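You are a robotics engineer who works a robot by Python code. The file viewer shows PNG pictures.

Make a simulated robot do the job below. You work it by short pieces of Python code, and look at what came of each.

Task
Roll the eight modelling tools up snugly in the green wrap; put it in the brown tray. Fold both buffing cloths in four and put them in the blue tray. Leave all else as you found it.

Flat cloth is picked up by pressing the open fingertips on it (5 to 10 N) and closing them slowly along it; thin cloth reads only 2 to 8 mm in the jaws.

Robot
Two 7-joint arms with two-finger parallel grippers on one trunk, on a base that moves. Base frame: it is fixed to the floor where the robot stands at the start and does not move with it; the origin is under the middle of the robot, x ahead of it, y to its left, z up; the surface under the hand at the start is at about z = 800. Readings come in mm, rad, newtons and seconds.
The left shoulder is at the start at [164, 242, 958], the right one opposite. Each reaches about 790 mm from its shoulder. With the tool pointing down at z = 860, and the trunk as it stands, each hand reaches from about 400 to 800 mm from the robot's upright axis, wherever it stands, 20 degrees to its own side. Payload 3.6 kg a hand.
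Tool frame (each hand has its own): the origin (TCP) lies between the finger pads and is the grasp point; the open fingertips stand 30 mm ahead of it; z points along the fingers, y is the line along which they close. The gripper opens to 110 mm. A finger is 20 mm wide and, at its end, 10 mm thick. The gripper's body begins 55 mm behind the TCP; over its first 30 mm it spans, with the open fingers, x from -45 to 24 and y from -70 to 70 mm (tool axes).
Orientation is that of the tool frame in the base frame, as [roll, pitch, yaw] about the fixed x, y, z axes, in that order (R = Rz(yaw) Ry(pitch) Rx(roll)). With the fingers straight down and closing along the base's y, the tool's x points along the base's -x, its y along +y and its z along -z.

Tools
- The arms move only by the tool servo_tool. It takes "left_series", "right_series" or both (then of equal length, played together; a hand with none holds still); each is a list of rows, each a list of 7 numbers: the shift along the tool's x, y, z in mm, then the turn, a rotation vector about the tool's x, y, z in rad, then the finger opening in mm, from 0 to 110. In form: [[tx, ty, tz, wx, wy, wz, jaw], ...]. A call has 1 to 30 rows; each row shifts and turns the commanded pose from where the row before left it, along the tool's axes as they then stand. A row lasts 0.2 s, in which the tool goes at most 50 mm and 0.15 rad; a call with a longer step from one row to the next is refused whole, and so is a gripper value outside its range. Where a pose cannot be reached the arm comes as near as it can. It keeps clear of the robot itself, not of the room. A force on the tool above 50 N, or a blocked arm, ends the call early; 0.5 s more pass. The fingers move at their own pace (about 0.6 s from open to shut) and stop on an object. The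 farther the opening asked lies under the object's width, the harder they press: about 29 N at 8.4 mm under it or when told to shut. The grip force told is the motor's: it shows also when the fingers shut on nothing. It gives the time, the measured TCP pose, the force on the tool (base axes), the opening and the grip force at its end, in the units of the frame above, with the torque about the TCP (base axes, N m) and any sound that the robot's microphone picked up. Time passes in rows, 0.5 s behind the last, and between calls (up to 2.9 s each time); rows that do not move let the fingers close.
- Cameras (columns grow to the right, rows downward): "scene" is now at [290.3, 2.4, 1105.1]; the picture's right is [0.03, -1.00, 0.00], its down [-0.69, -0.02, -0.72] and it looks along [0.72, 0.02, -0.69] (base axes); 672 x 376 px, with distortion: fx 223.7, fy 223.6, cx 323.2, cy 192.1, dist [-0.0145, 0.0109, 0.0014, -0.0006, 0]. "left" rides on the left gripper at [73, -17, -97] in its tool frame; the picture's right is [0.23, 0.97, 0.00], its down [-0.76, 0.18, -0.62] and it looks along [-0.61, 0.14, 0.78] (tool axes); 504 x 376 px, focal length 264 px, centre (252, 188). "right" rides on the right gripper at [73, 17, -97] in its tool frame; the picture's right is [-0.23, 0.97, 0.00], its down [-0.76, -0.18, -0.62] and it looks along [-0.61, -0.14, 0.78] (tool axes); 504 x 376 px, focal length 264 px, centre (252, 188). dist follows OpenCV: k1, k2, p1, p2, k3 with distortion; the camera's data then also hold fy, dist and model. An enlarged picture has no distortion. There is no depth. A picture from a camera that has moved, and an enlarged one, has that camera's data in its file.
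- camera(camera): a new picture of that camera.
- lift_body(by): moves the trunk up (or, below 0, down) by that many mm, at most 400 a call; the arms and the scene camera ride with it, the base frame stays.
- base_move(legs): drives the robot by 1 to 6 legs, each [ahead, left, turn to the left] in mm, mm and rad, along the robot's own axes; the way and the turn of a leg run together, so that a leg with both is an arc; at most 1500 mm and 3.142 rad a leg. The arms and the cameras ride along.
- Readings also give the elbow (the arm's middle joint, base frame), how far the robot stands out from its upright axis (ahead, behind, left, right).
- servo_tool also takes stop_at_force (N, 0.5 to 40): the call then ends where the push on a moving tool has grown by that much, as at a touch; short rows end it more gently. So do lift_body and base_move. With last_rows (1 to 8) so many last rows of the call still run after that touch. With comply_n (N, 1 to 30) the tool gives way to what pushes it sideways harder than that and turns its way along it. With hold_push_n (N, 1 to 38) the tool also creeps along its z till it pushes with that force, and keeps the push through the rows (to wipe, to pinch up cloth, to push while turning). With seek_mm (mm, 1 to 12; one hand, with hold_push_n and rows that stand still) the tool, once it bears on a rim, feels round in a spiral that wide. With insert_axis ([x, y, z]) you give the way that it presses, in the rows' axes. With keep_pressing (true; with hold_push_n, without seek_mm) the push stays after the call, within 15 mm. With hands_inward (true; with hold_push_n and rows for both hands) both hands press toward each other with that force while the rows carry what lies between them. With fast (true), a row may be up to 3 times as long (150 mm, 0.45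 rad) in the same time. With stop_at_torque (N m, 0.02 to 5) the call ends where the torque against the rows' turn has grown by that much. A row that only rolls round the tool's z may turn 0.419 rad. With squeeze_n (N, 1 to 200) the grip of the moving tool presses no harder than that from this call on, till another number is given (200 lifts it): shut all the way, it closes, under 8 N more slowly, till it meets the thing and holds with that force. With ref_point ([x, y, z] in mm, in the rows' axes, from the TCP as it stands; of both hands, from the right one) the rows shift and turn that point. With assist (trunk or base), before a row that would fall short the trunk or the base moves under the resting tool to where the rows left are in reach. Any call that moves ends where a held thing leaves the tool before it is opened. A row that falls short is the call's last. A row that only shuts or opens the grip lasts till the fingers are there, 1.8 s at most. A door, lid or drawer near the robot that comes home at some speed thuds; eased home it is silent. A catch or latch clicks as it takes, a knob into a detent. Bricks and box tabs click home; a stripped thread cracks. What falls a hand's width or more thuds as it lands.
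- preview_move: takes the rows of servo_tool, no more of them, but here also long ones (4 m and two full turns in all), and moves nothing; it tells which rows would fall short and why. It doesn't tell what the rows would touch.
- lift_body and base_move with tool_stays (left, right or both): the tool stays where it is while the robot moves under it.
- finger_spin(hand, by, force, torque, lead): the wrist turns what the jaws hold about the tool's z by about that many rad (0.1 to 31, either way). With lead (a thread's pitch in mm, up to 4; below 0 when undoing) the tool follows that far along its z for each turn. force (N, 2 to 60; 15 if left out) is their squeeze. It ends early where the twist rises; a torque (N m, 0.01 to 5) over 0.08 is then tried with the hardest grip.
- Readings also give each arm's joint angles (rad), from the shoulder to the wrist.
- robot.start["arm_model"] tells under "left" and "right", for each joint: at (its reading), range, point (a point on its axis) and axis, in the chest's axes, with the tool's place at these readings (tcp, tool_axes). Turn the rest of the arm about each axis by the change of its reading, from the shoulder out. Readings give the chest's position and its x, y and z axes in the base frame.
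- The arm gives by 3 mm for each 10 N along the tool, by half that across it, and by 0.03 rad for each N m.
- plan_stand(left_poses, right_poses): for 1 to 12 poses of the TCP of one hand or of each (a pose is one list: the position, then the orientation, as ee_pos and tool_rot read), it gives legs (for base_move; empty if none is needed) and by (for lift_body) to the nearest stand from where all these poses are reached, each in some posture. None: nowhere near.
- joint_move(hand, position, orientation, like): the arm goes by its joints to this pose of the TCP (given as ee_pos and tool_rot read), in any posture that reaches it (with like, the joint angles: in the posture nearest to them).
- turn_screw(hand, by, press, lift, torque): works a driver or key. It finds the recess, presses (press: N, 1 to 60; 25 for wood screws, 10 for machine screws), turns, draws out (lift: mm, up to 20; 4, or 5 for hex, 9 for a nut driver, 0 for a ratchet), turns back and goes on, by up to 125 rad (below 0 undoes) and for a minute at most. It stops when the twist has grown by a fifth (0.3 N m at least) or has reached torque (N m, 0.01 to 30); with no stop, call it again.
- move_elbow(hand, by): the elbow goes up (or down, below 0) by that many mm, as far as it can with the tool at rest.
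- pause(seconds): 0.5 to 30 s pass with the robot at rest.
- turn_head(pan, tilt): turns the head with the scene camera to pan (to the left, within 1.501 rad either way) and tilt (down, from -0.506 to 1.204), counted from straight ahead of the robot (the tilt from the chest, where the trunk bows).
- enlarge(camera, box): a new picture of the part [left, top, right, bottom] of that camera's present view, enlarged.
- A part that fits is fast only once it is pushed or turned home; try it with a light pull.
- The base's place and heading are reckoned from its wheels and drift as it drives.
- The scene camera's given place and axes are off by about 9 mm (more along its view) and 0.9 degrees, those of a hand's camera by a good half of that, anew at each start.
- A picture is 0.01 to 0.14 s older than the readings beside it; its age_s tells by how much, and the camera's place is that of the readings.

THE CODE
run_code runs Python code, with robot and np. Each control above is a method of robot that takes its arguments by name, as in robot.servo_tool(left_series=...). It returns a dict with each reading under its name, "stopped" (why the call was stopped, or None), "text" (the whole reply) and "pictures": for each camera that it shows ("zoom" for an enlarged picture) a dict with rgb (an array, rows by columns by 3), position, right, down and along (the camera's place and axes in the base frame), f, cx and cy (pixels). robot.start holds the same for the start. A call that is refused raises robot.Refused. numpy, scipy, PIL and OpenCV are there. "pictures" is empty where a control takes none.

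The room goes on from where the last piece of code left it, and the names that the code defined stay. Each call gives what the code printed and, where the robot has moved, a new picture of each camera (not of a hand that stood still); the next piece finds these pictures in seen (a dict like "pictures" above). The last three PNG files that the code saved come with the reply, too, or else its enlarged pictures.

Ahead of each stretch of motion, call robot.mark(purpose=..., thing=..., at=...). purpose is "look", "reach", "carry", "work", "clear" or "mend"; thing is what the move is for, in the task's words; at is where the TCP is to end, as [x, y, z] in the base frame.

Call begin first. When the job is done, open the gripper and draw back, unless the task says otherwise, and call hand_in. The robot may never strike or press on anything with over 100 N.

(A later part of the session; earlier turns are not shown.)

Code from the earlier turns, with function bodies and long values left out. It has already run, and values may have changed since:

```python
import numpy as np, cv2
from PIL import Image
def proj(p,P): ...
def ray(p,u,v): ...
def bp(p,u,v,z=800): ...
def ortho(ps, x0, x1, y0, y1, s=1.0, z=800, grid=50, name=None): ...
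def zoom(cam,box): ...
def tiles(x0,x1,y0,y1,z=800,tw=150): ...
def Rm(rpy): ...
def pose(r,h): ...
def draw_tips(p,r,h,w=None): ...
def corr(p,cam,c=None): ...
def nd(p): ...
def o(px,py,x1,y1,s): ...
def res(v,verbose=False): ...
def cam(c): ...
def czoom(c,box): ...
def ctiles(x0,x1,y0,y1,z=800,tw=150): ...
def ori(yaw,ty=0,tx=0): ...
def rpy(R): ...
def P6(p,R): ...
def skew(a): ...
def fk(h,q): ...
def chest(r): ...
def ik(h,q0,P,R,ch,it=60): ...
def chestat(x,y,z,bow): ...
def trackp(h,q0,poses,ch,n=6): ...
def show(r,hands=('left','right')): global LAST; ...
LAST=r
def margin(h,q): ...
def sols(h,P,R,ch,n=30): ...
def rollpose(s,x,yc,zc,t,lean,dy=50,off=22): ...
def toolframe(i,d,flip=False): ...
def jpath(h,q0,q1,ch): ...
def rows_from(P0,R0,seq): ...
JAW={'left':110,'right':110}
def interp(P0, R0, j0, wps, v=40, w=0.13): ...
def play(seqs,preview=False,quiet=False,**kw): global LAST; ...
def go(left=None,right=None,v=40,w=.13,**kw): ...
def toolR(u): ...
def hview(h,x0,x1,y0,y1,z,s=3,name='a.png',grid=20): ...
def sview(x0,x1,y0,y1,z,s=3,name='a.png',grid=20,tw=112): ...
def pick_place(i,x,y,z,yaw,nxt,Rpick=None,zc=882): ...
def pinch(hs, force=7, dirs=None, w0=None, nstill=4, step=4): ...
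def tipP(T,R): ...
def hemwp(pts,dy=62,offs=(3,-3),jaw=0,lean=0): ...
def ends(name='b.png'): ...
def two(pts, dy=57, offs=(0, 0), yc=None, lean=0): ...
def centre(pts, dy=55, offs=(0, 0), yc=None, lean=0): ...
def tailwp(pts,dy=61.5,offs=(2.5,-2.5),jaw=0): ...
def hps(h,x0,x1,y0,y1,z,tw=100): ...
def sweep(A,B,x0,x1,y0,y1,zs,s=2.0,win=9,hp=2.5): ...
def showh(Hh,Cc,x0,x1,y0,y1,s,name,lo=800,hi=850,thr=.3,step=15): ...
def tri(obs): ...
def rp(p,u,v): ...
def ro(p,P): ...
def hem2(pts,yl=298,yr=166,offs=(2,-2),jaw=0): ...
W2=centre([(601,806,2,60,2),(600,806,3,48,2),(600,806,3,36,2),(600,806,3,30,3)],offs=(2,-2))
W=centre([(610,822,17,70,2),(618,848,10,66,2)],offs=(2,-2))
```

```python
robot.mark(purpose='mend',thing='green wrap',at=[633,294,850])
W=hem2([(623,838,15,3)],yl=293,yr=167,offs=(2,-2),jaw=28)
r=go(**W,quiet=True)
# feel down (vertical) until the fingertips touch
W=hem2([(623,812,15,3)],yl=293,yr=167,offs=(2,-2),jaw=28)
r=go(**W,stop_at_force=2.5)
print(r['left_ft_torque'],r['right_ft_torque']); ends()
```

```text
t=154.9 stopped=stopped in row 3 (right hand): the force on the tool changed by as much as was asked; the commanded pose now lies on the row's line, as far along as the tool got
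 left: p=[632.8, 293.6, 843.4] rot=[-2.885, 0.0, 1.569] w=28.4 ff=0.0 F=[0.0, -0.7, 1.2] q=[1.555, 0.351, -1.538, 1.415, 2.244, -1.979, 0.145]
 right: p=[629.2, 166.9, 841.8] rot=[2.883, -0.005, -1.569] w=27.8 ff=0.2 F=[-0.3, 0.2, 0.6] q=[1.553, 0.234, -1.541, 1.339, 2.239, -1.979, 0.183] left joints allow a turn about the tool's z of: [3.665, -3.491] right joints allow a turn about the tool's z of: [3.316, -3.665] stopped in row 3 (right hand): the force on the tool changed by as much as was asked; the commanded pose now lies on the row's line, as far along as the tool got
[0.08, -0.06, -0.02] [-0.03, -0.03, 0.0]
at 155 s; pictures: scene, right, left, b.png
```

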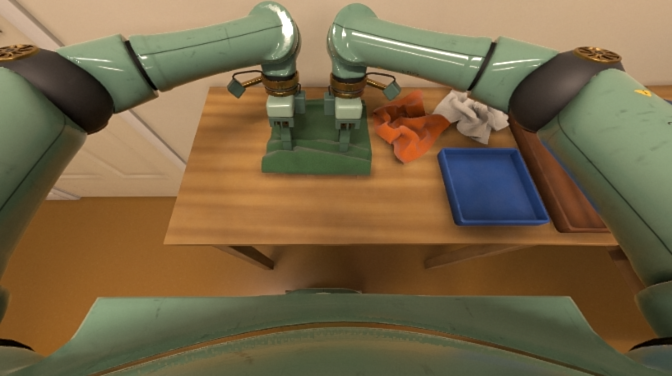

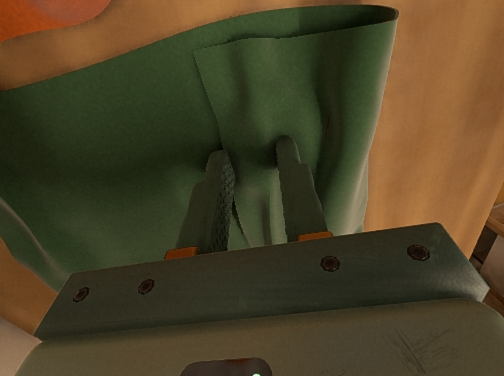

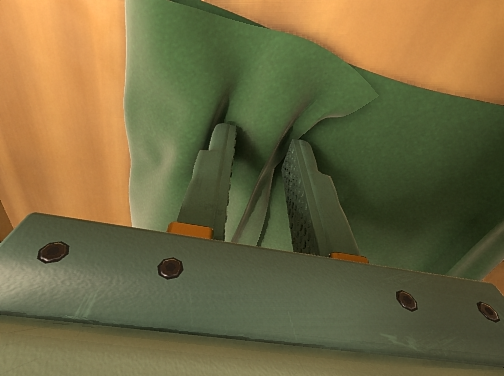

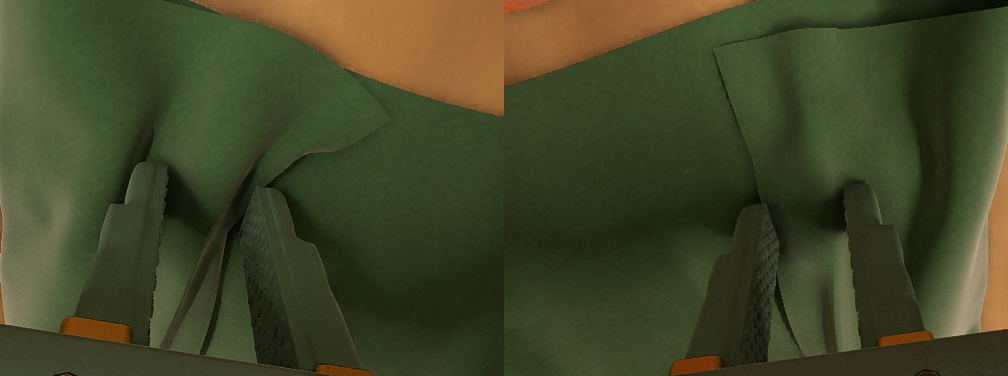

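```python
seqs={}
for h,s in(('left',1),('right',-1)):
    P,R=pose(LAST,h); T=P+30*R[:,2]; R1=ori(90*s,15); d=np.array([np.cos(np.radians(15)),0,-np.sin(np.radians(15))])
    Rr=T-d*14; sq=[]
    for j in(24,20,16,12,8,4,0,0,0):
        w=max(j,3); Rn=Rr+np.array([(28-w)*.72,0,.3]); sq.append((tipP(Rn+d*w/2,R1),R1,j))
    seqs[h]=sq
r=play(seqs,squeeze_n=12); ends()
```

```text
t=158.0 stopped=None
 left: p=[638.7, 293.2, 846.9] rot=[-2.871, 0.002, 1.569] w=2.4 ff=12.6 F=[-0.2, -0.7, 2.6] q=[1.564, 0.335, -1.534, 1.372, 2.271, -1.998, 0.127]
 right: p=[634.9, 166.5, 845.2] rot=[2.882, 0.004, -1.571] w=6.2 ff=14.1 F=[-0.1, 0.0, 0.3] q=[1.557, 0.23, -1.532, 1.314, 2.248, -1.984, 0.164] left joints allow a turn about the tool's z of: [3.665, -3.491] right joints allow a turn about the tool's z of: [3.316, -3.665]
at 158 s; pictures: scene, right, left, b.png
```

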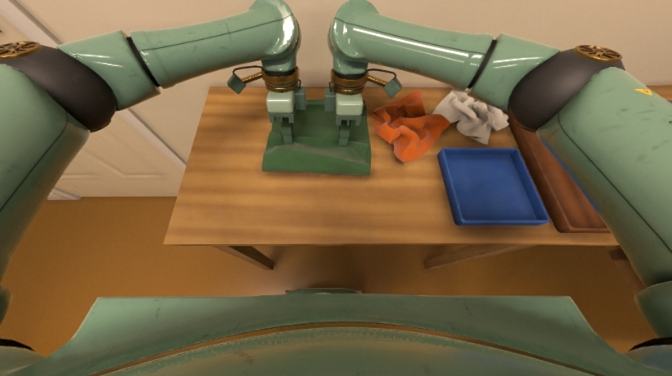

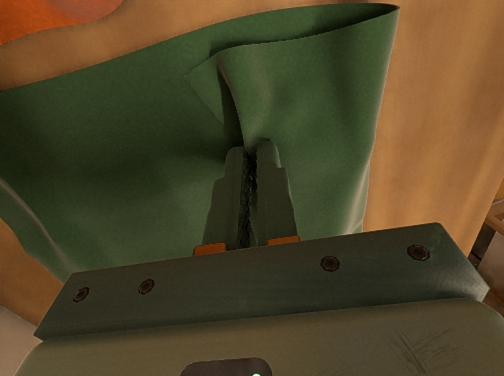

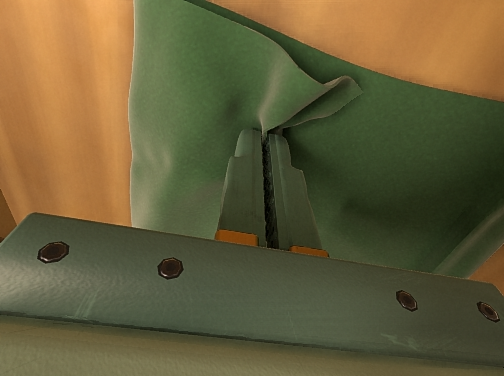

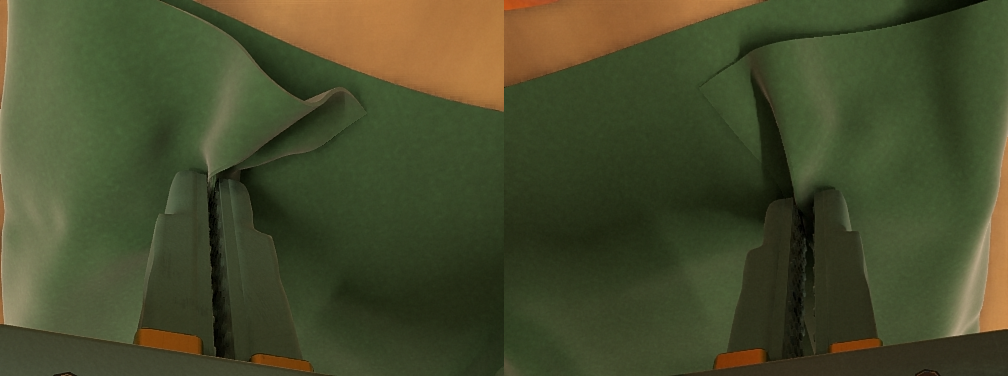

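```python
robot.mark(purpose='mend',thing='green wrap',at=[612,293,878])
W=hem2([(627,832,12,2),(614,848,6,2)],yl=293,yr=167.5,offs=(2,-2))
r=go(**W,squeeze_n=20); ends()
```

```text
t=159.8 stopped=None
 left: p=[619.4, 293.5, 878.0] rot=[-3.04, -0.005, 1.571] w=2.2 ff=16.8 F=[0.1, -0.2, 0.4] q=[1.625, 0.428, -1.539, 1.658, 2.15, -1.936, 0.288]
 right: p=[616.0, 167.6, 877.2] rot=[3.034, 0.005, -1.571] w=2.2 ff=17.5 F=[-0.1, 0.1, 0.6] q=[1.623, 0.312, -1.539, 1.585, 2.15, -1.929, 0.325] left joints allow a turn about the tool's z of: [3.665, -3.316] right joints allow a turn about the tool's z of: [3.491, -3.84]
at 160 s; pictures: scene, right, left, b.png
```

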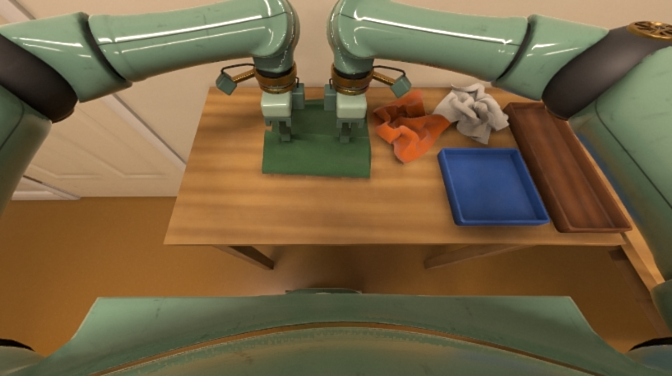

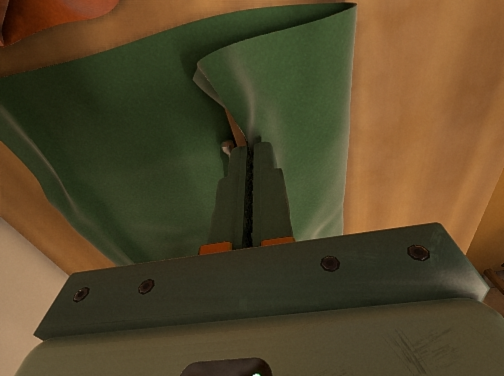

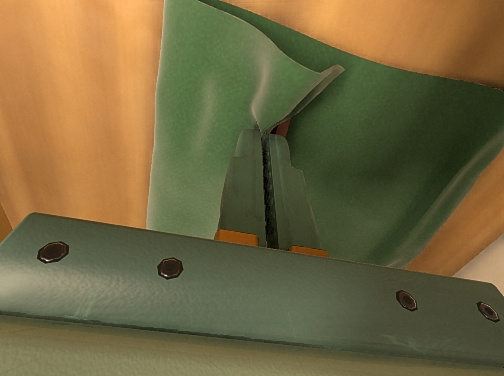

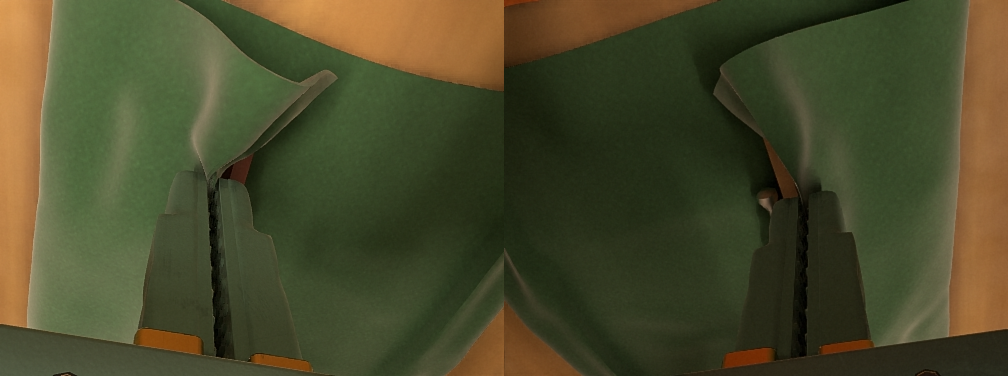

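```python
robot.mark(purpose='mend',thing='green wrap',at=[460,295,840])
W=hem2([(592,874,2,1),(558,886,-3,1),(520,878,-8,1),(488,852,-10,1),(468,824,-8,1),(462,811,-6,1)],yl=296,yr=170.5,offs=(3,-3))
W2=hem2([(455,809,-6,2)],yl=296,yr=170.5,offs=(3,-3),jaw=16); W3=hem2([(444,812,-3,2)],yl=296,yr=170.5,offs=(3,-3),jaw=26)
W={h:W[h]+W2[h]+W3[h] for h in W}
W['left']+=[([448,300,866],ori(90),30,2),([560,345,900],ori(90),30,4)]; W['right']+=[([444,166,866],ori(-90),30,2),([556,110,900],ori(-90),30,4)]
go(**W,preview=True)
r=go(**W)
sview(400,700,80,370,812,3.5); hview('left',500,680,130,360,812,4,'b.png'); hview('right',500,680,100,330,812,4,'c.png');
```

```text
every row is in reach
t=163.5 stopped=None
 left: p=[559.8, 345.1, 899.7] rot=[3.14, 0.005, 1.571] w=30.4 ff=0.1 F=[-0.2, -0.5, -0.1] q=[1.682, 0.681, -1.569, 2.08, 2.077, -1.883, 0.433]
 right: p=[555.3, 109.6, 900.6] rot=[3.141, -0.004, -1.571] w=29.8 ff=0.0 F=[-0.7, -0.4, 0.8] q=[1.702, 0.562, -1.588, 2.042, 2.087, -1.885, 0.511] left joints allow a turn about the tool's z of: [4.014, -3.142] right joints allow a turn about the tool's z of: [3.142, -4.014]
at 163 s; pictures: scene, right, left, a.png, b.png, c.png
```

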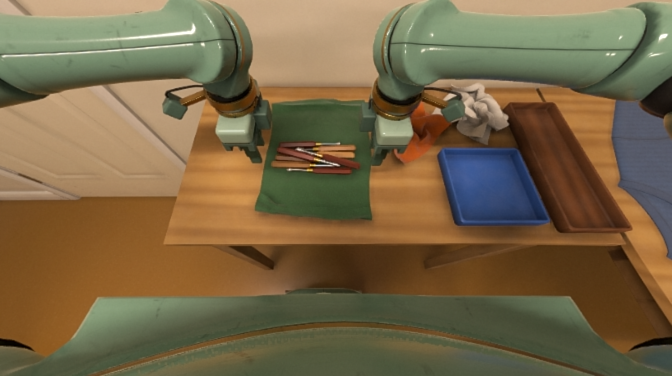

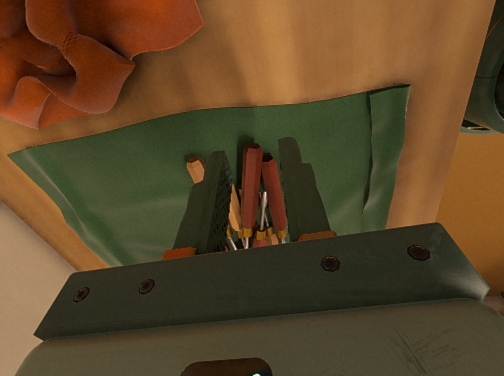

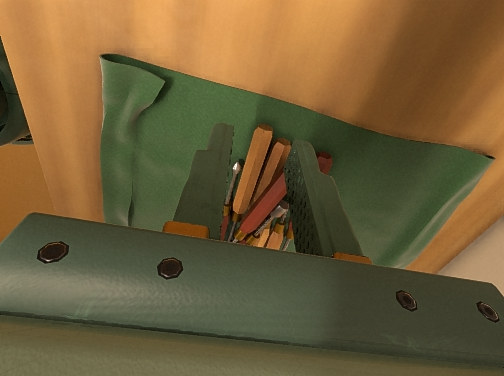

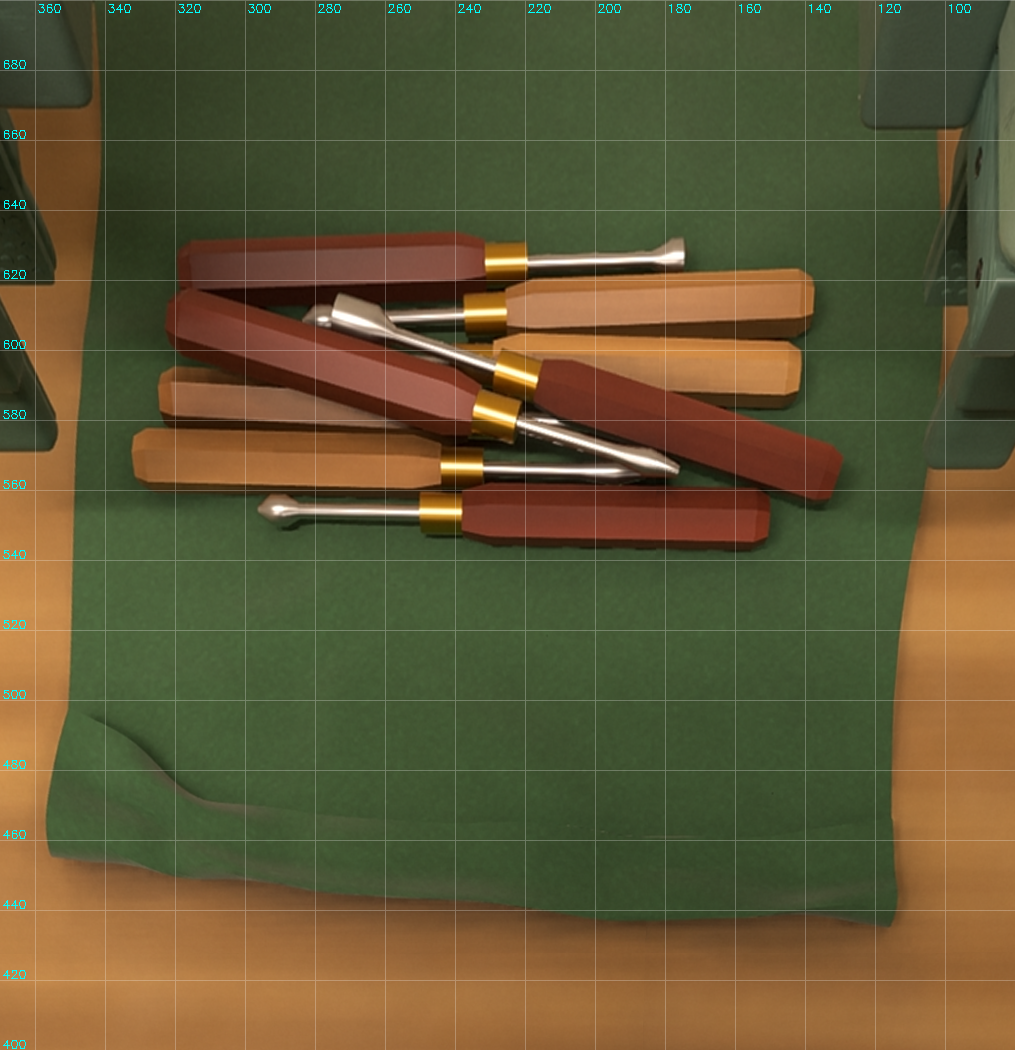

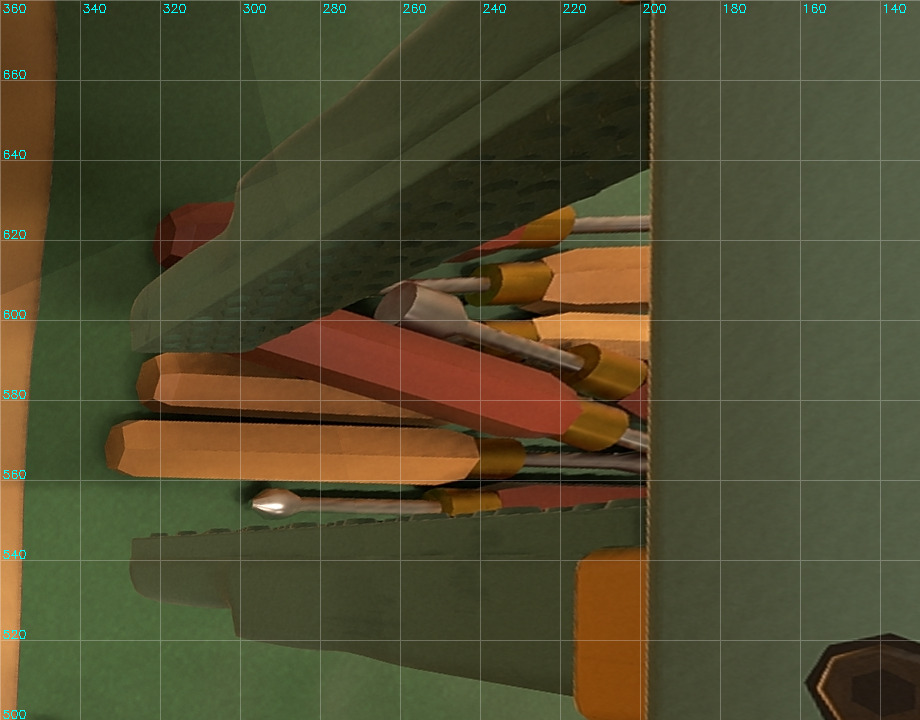

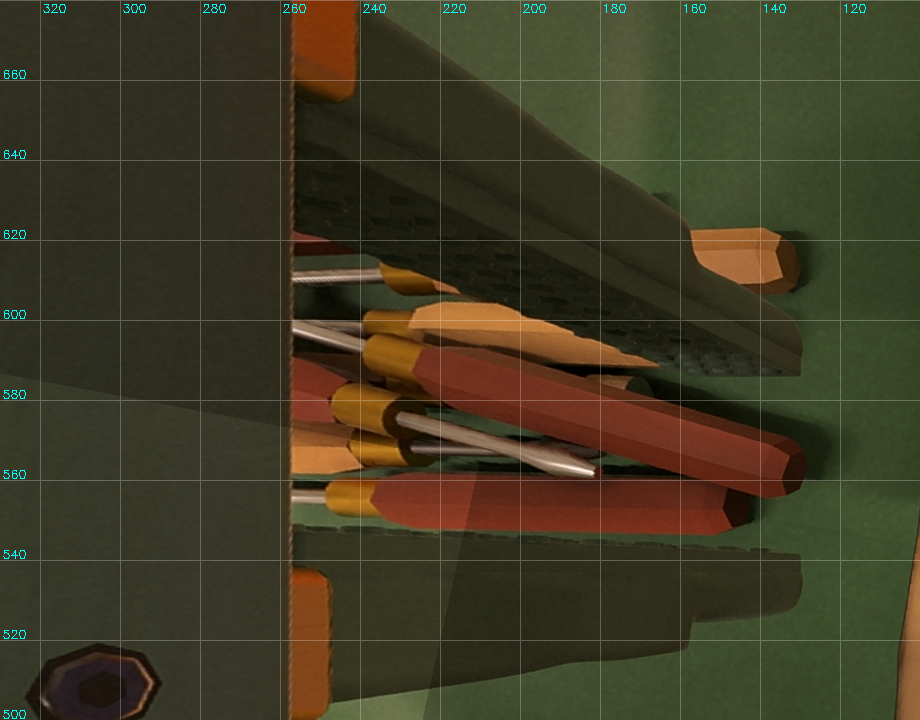

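```python
zl=czoom('left',[235,110,335,185]); zr=czoom('right',[180,130,280,205])
Image.fromarray(np.hstack([zl['rgb'],zr['rgb']])).resize((1512,564),Image.BICUBIC).save('c.png')
z=czoom('scene',[262,128,374,191]); zs_=z; Image.fromarray(z['rgb']).resize((1344,756),Image.BICUBIC).save('a.png')
SC=cam('scene'); LC=cam('left'); RC=cam('right')
print('G ferrule',tri([ro(SC,(582,229,812)),ro(LC,(573.5,210,812)),ro(RC,(579,239,812))]))
print('G tip',tri([ro(SC,(566,176,812)),ro(RC,(562,181.5,812))]))
print('H ferrule',tri([ro(SC,(593,223,812)),ro(LC,(586.5,207,812)),ro(RC,(591,231,812))]))
print('H butt',tri([ro(SC,(565,131,812)),ro(RC,(563.5,131,812))]))
print('H tip',tri([ro(SC,(611,273,812)),ro(LC,(604,262,812))]))
print('A ferrule',tri([ro(SC,(553.5,244,812)),ro(LC,(554,244,812)),ro(RC,(556,242,812))]))
print('B ferrule',tri([ro(SC,(567,238,812)),ro(LC,(565.5,236,812)),ro(RC,(567,234,812))]))
print('E ferrule',tri([ro(SC,(610,231,812)),ro(LC,(609,233,812))]))
print('F ferrule',tri([ro(SC,(625.5,225,812)),ro(LC,(623.5,223,812))]))
```

```text
G ferrule (array([573.6, 226.5, 825. ]), [2.2, 3.0, 3.1])
G tip (array([561.5, 176.5, 818.6]), [0.4, 0.4])
H ferrule (array([585.8, 220.9, 822.9]), [1.9, 2.5, 2.6])
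H butt (array([563.9, 130.9, 812.9]), [0.6, 0.6])
H tip (array([600.6, 271.7, 824.5]), [1.2, 1.2])
A ferrule (array([554.8, 243.5, 810.8]), [0.8, 0.9, 1.3])
B ferrule (array([566.6, 236.5, 811.4]), [1.7, 1.4, 1.4])
E ferrule (array([610.2, 231.2, 810.7]), [0.6, 0.6])
F ferrule (array([623. , 225.1, 814.4]), [0.6, 0.6])
at 163 s; pictures: c.png, a.png
```

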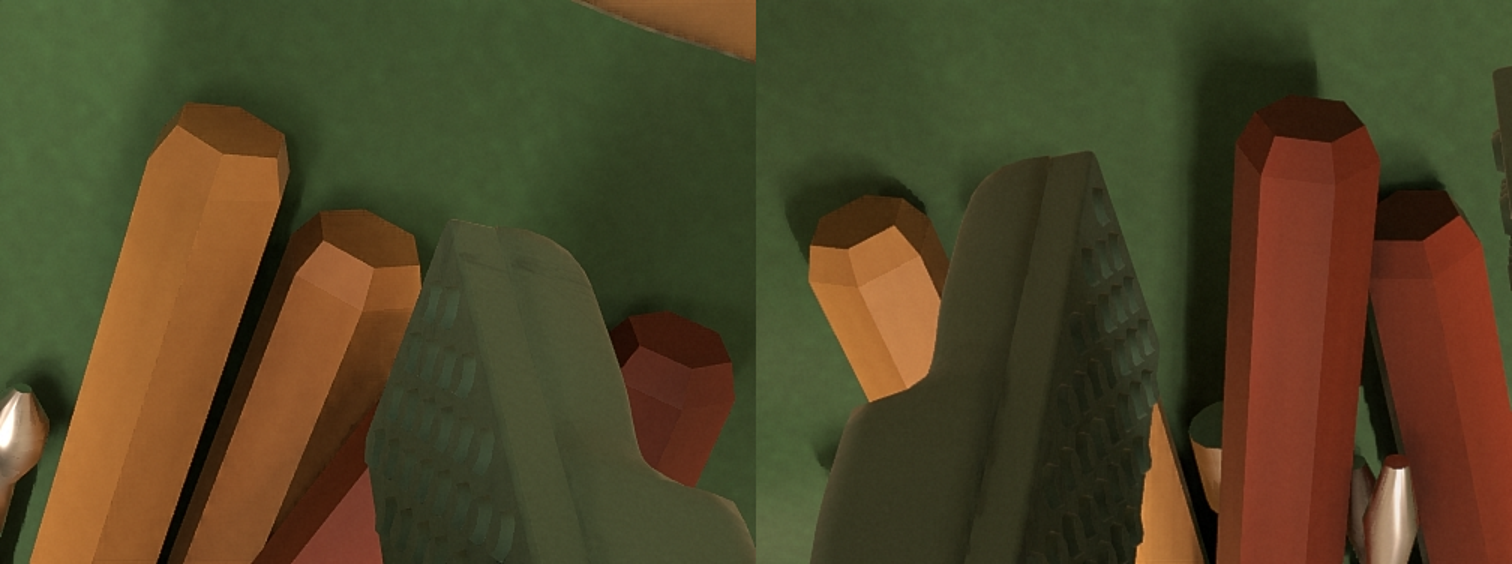

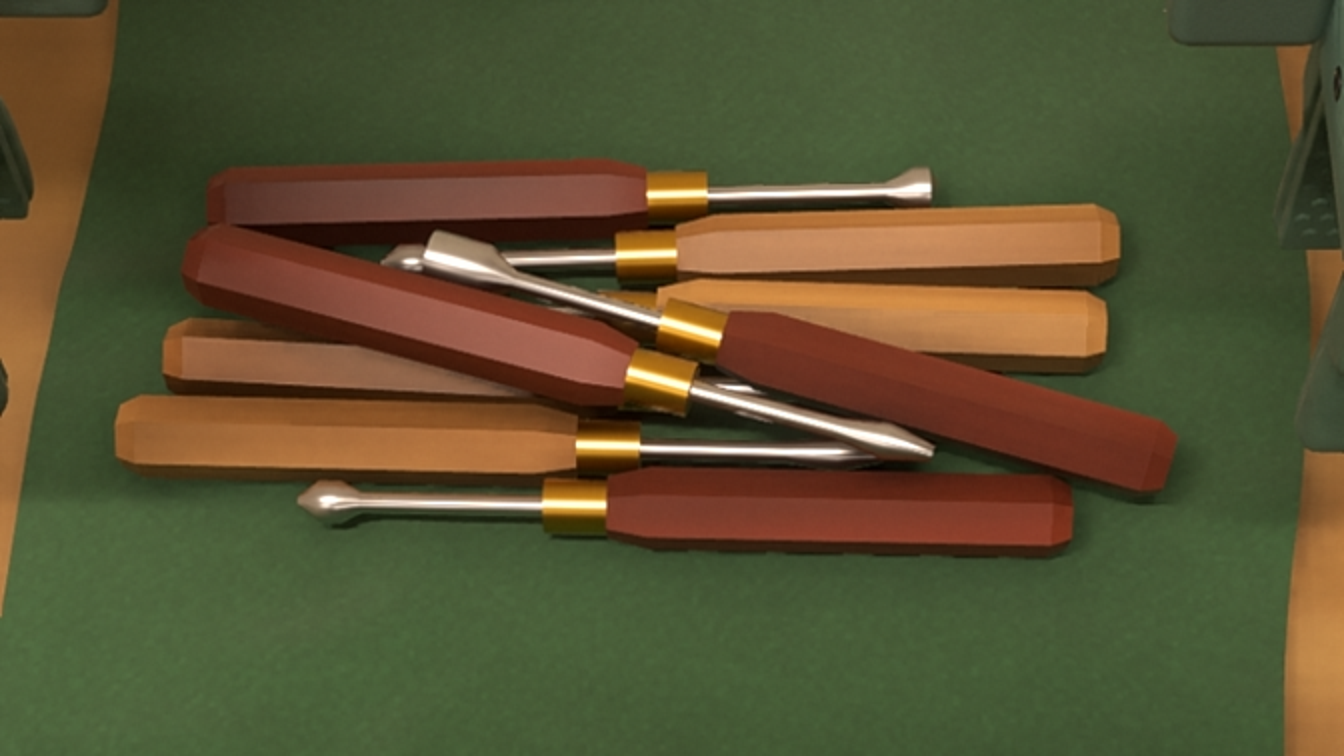

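```python
gG=[590.5,298]
robot.mark(purpose='mend',thing='modelling tool',at=[*gG,849])
r=go(left=[([*gG,872],ori(76.5),27,3),([*gG,860],None,27,1)],right=[([560,40,905],None,22,4)])
hview('left',530,660,220,350,824,6,'b.png');
```

```text
t=164.8 stopped=None
 left: p=[590.6, 297.4, 859.7] rot=[-3.136, -0.003, 1.339] w=27.6 ff=0.2 F=[-0.2, 0.0, 0.2] q=[1.576, 0.489, -1.557, 1.854, 1.979, -1.88, 0.166]
 right: p=[559.7, 39.8, 904.3] rot=[-3.138, -0.002, -1.571] w=21.8 ff=0.1 F=[-0.5, 0.5, 0.6] q=[1.691, 0.787, -1.562, 2.114, 2.093, -1.892, 0.361] left joints allow a turn about the tool's z of: [3.491, -2.967] right joints allow a turn about the tool's z of: [3.142, -3.84]
at 165 s; pictures: scene, right, left, b.png
```

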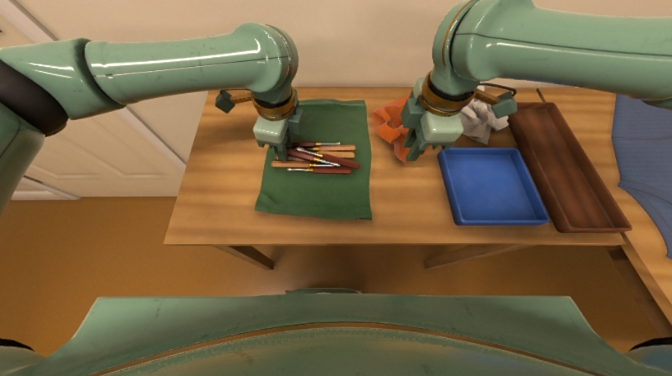

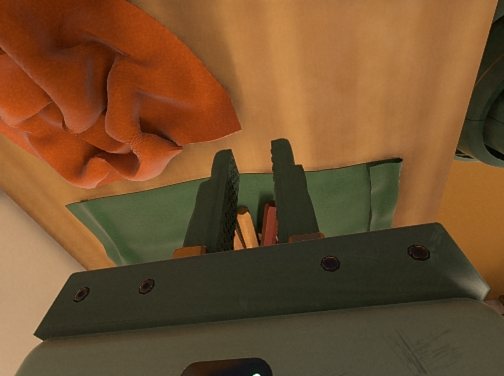

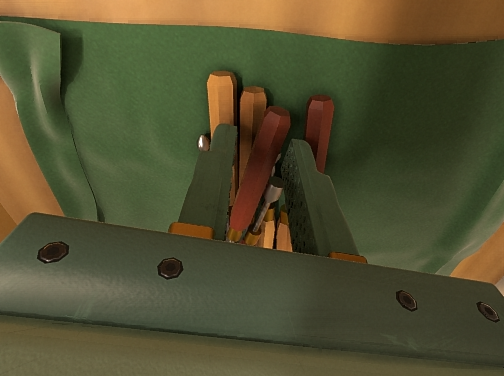

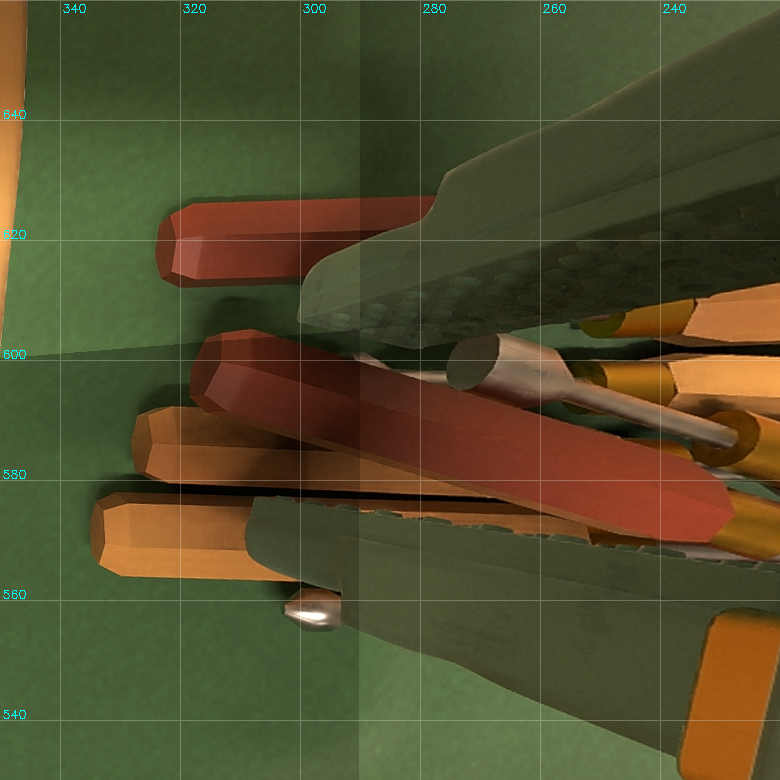

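```python
def turnwps(p0,p1,y0,y1,jaw,n=None):
    n=n or int(np.ceil(abs(y1-y0)/22)); return [(np.array(p0,float)+(np.array(p1,float)-np.array(p0,float))*k/n,ori(y0+(y1-y0)*k/n),jaw,1) for k in range(1,n+1)]
def rollrows(h,wps):
    return interp(*pose(LAST,h),JAW[h],wps)
r=go(left=[([593.2,297,849.5],ori(75),27,2),(None,None,0,1),(None,None,0,1)],squeeze_n=200)
if 13<r['left_width']<18:
    robot.mark(purpose='mend',thing='modelling tool',at=[648,166,842])
    W=[([592,297,872],None,0,2)]+turnwps([592,297,872],[646,170,872],75,-90,0,21)+[([648,166,847],None,0,2),([648,166,842],None,0,1)]
    go(left=W,preview=True)
```

```text
t=166.6 stopped=None
 left: p=[593.1, 297.1, 850.2] rot=[3.138, 0.003, 1.306] w=15.4 ff=29.7 F=[-0.4, -0.1, 0.1] q=[1.545, 0.49, -1.548, 1.843, 1.937, -1.862, 0.112] left joints allow a turn about the tool's z of: [3.491, -3.316]
every row is in reach
at 167 s; pictures: scene, left
```

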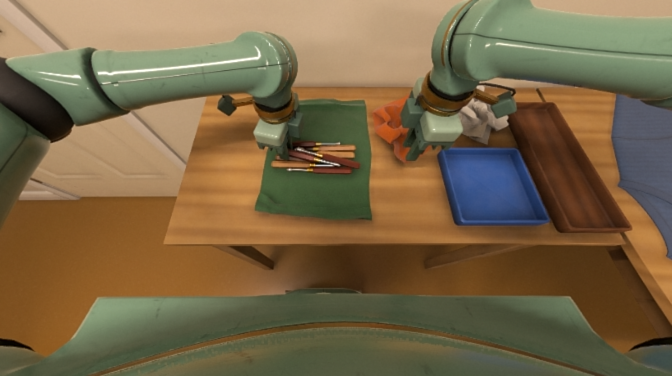

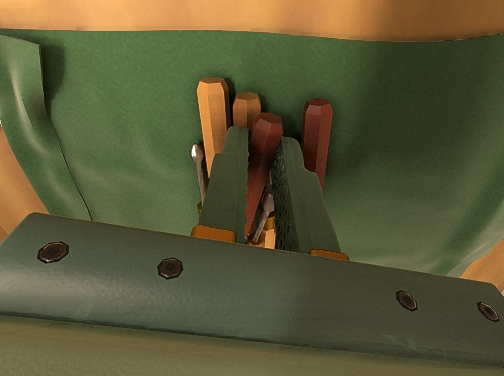

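```python
r=go(left=W,w=.145)
hview('left',570,700,110,260,812,5,'b.png'); sview(520,700,100,350,812,4);
```

```text
t=172.3 stopped=None
 left: p=[647.6, 166.2, 842.3] rot=[-3.138, -0.002, -1.567] w=15.4 ff=28.7 F=[-0.3, -0.2, 1.6] q=[1.272, -0.045, -1.119, 1.262, 1.744, -2.269, -2.779] left joints allow a turn about the tool's z of: [0.175, -5.934]
at 172 s; pictures: scene, left, b.png, a.png
```

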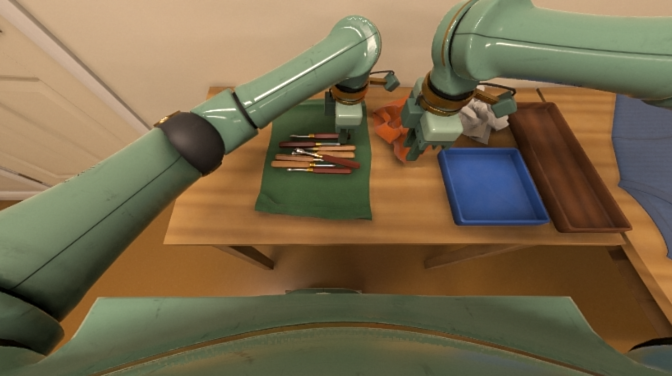

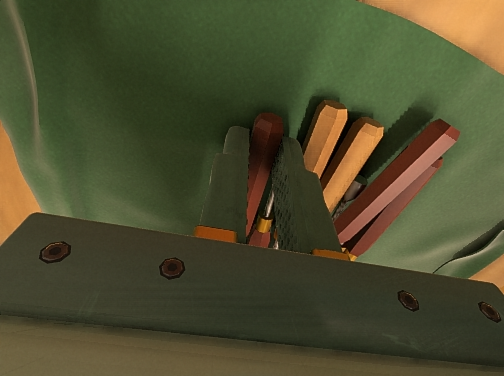

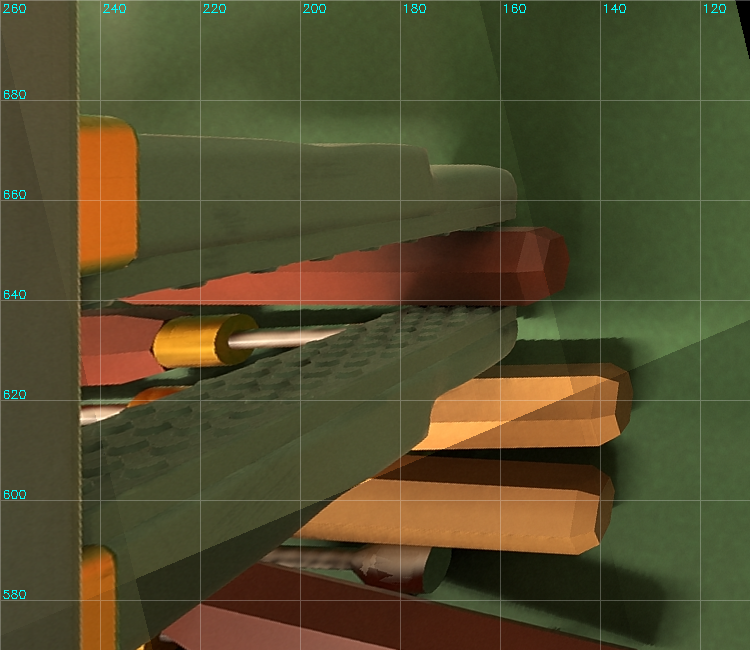

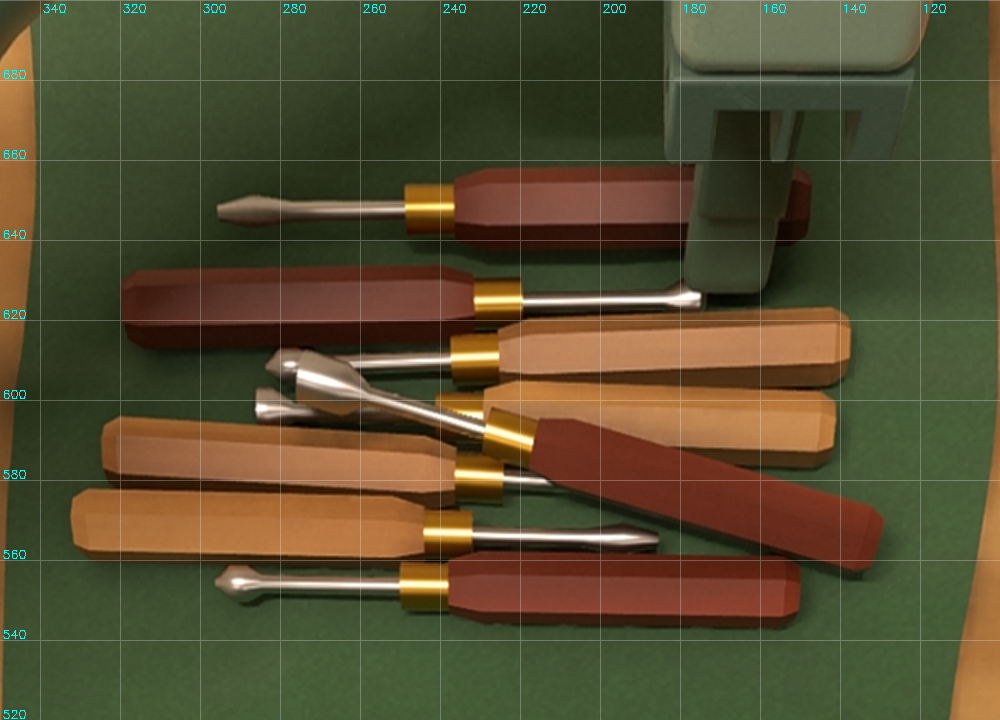

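```python
robot.mark(purpose='mend',thing='modelling tool',at=[624,305,836])
W=[([648,166,840],None,0,1),(None,None,23,1),(None,None,23,1),([648,167,866],None,23,2)]+turnwps([648,167,866],[624,304,866],-90,91.5,23,22)+[([624,305,852],None,23,1)]
r=go(left=W,w=.148)
hview('left',570,690,220,350,809,6,'b.png'); sview(520,700,100,350,809,4);
```

```text
t=178.3 stopped=None
 left: p=[624.8, 304.9, 851.3] rot=[-3.138, -0.004, 1.595] w=23.4 ff=0.0 F=[0.1, -0.2, 0.3] q=[1.545, 0.473, -1.522, 1.717, 1.958, -1.878, 0.298] left joints allow a turn about the tool's z of: [3.491, -3.142]
at 178 s; pictures: scene, left, b.png, a.png
```

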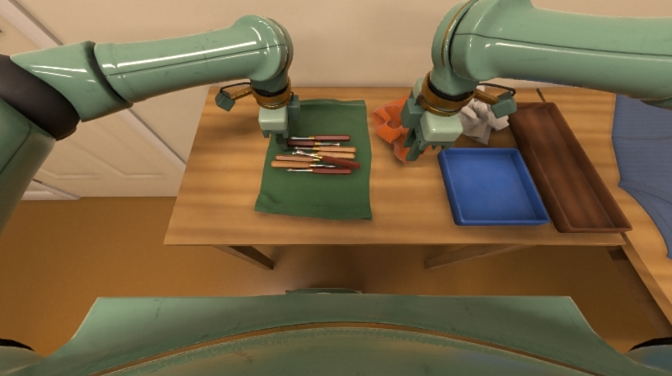

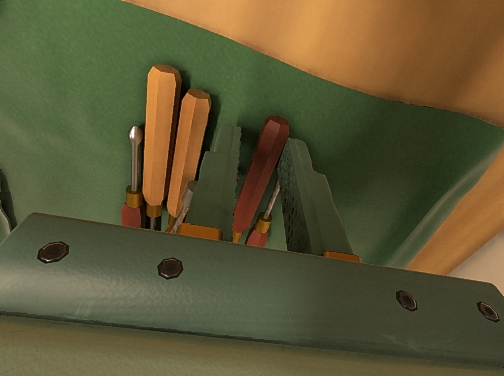

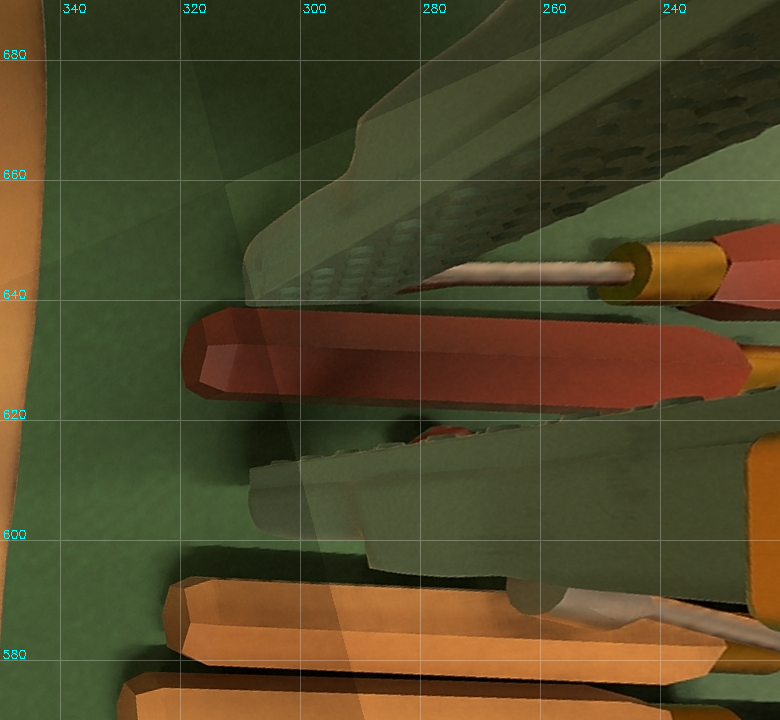

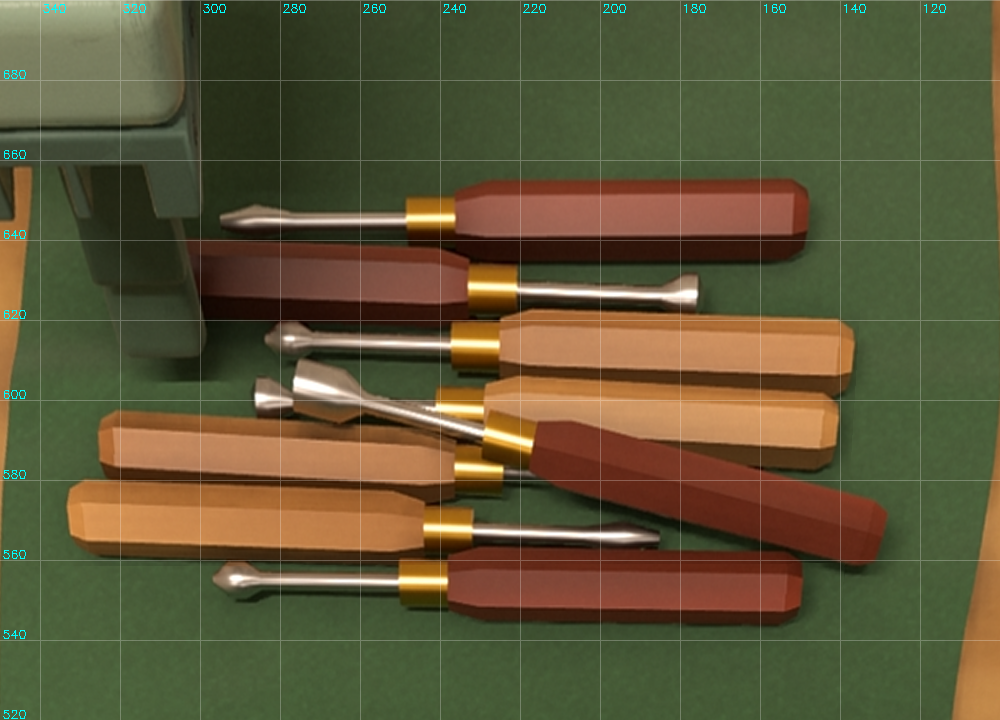

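```python
r=go(left=[([631,305,846],ori(87.7),23,1),([631,305,836],None,23,2),(None,None,0,1),(None,None,0,1)])
if 13<r['left_width']<18:
    robot.mark(purpose='mend',thing='modelling tool',at=[629,159,849])
    W=[([631,305,866],None,0,2)]+turnwps([631,305,866],[629,162,866],87.7,-91,0,22)+[([629,159,854],None,0,1),([629,159,850],None,0,1)]
    r=go(left=W,w=.148)
    hview('left',570,700,110,260,812,5,'b.png'); sview(520,700,100,350,809,4);
```

```text
t=180.0 stopped=None
 left: p=[631.1, 304.9, 836.8] rot=[3.14, -0.001, 1.527] w=15.4 ff=29.3 F=[0.1, 0.4, 1.2] q=[1.504, 0.463, -1.51, 1.679, 1.908, -1.861, 0.194] left joints allow a turn about the tool's z of: [3.316, -2.967]
t=185.6 stopped=None
 left: p=[629.3, 159.2, 849.5] rot=[-3.14, -0.004, -1.588] w=15.4 ff=29.0 F=[0.0, -0.1, 0.1] q=[1.267, -0.042, -1.136, 1.335, 1.794, -2.313, -2.702] left joints allow a turn about the tool's z of: [0.349, -6.283]
at 186 s; pictures: scene, left, b.png, a.png
```

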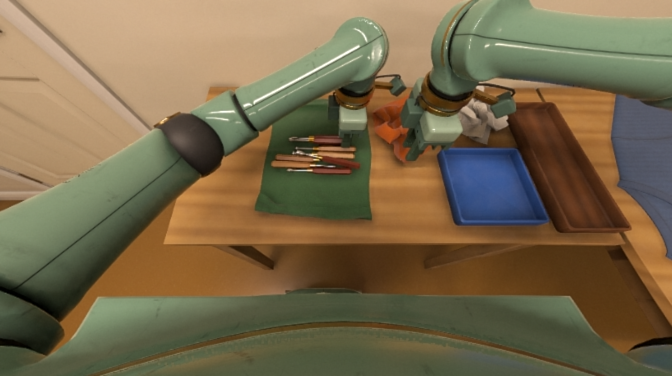

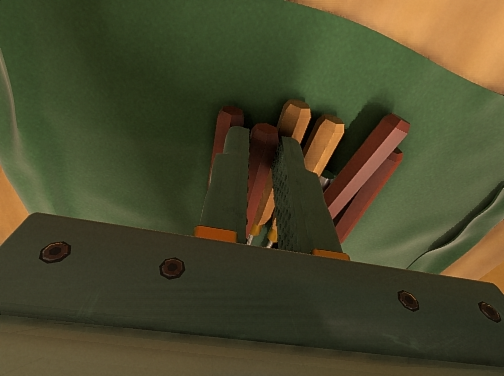

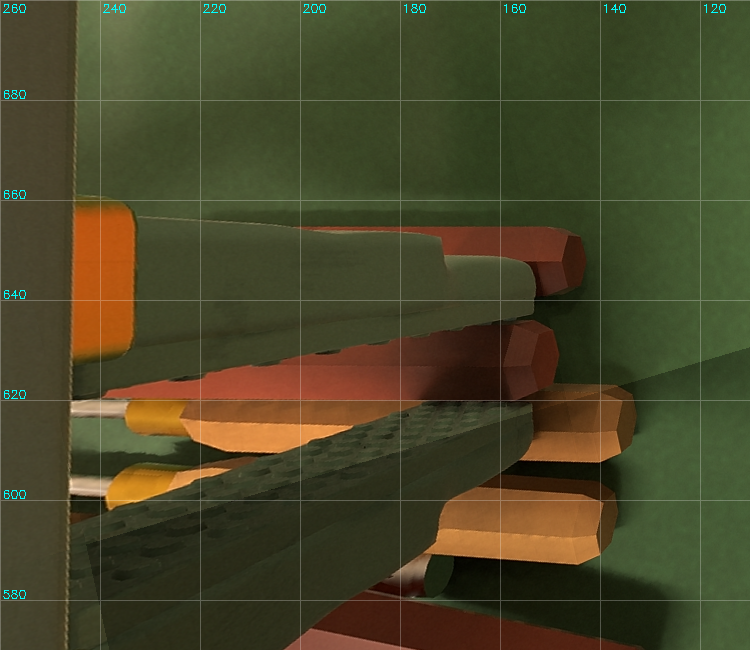

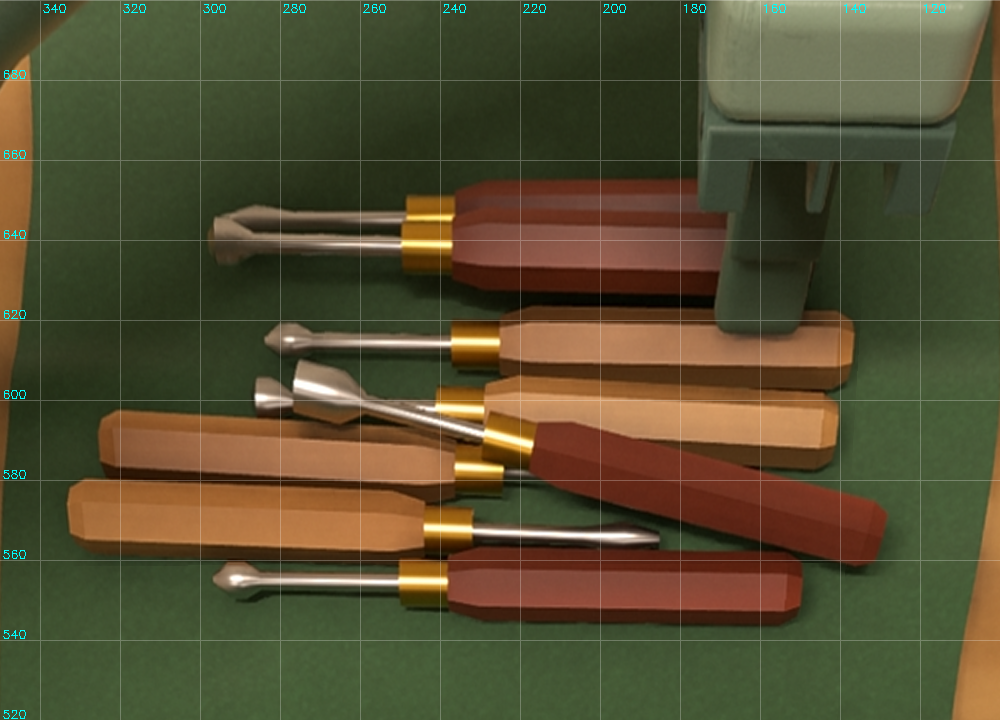

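```python
robot.mark(purpose='mend',thing='modelling tool',at=[585,226,848])
WL=[([631.3,158,848.5],None,0,1),(None,None,0,1),(None,None,22,1),(None,None,22,1),([631,159,872],None,22,2)]+turnwps([631,159,872],[578,365,876],-91,87,40,22)
WR=[(None,None,22,20),([580,200,880],ori(-104),22,6),([584,224,864],None,22,2)]
r=go(left=WL,right=WR,w=.148)
hview('right',540,660,120,300,820,5,'b.png'); sview(520,700,100,350,809,4);
```

```text
t=191.9 stopped=None
 left: p=[576.6, 365.1, 877.2] rot=[-3.14, -0.007, 1.522] w=40.4 ff=0.1 F=[0.2, -0.2, 0.3] q=[1.609, 0.716, -1.55, 2.018, 2.018, -1.883, 0.288]
 right: p=[584.3, 224.4, 863.3] rot=[3.14, -0.002, -1.82] w=21.8 ff=0.1 F=[-0.2, 0.3, 0.2] q=[1.651, 0.178, -1.639, 1.653, 2.002, -1.805, 0.728] left joints allow a turn about the tool's z of: [3.665, -3.142] right joints allow a turn about the tool's z of: [2.967, -4.189]
at 192 s; pictures: scene, right, left, b.png, a.png
```

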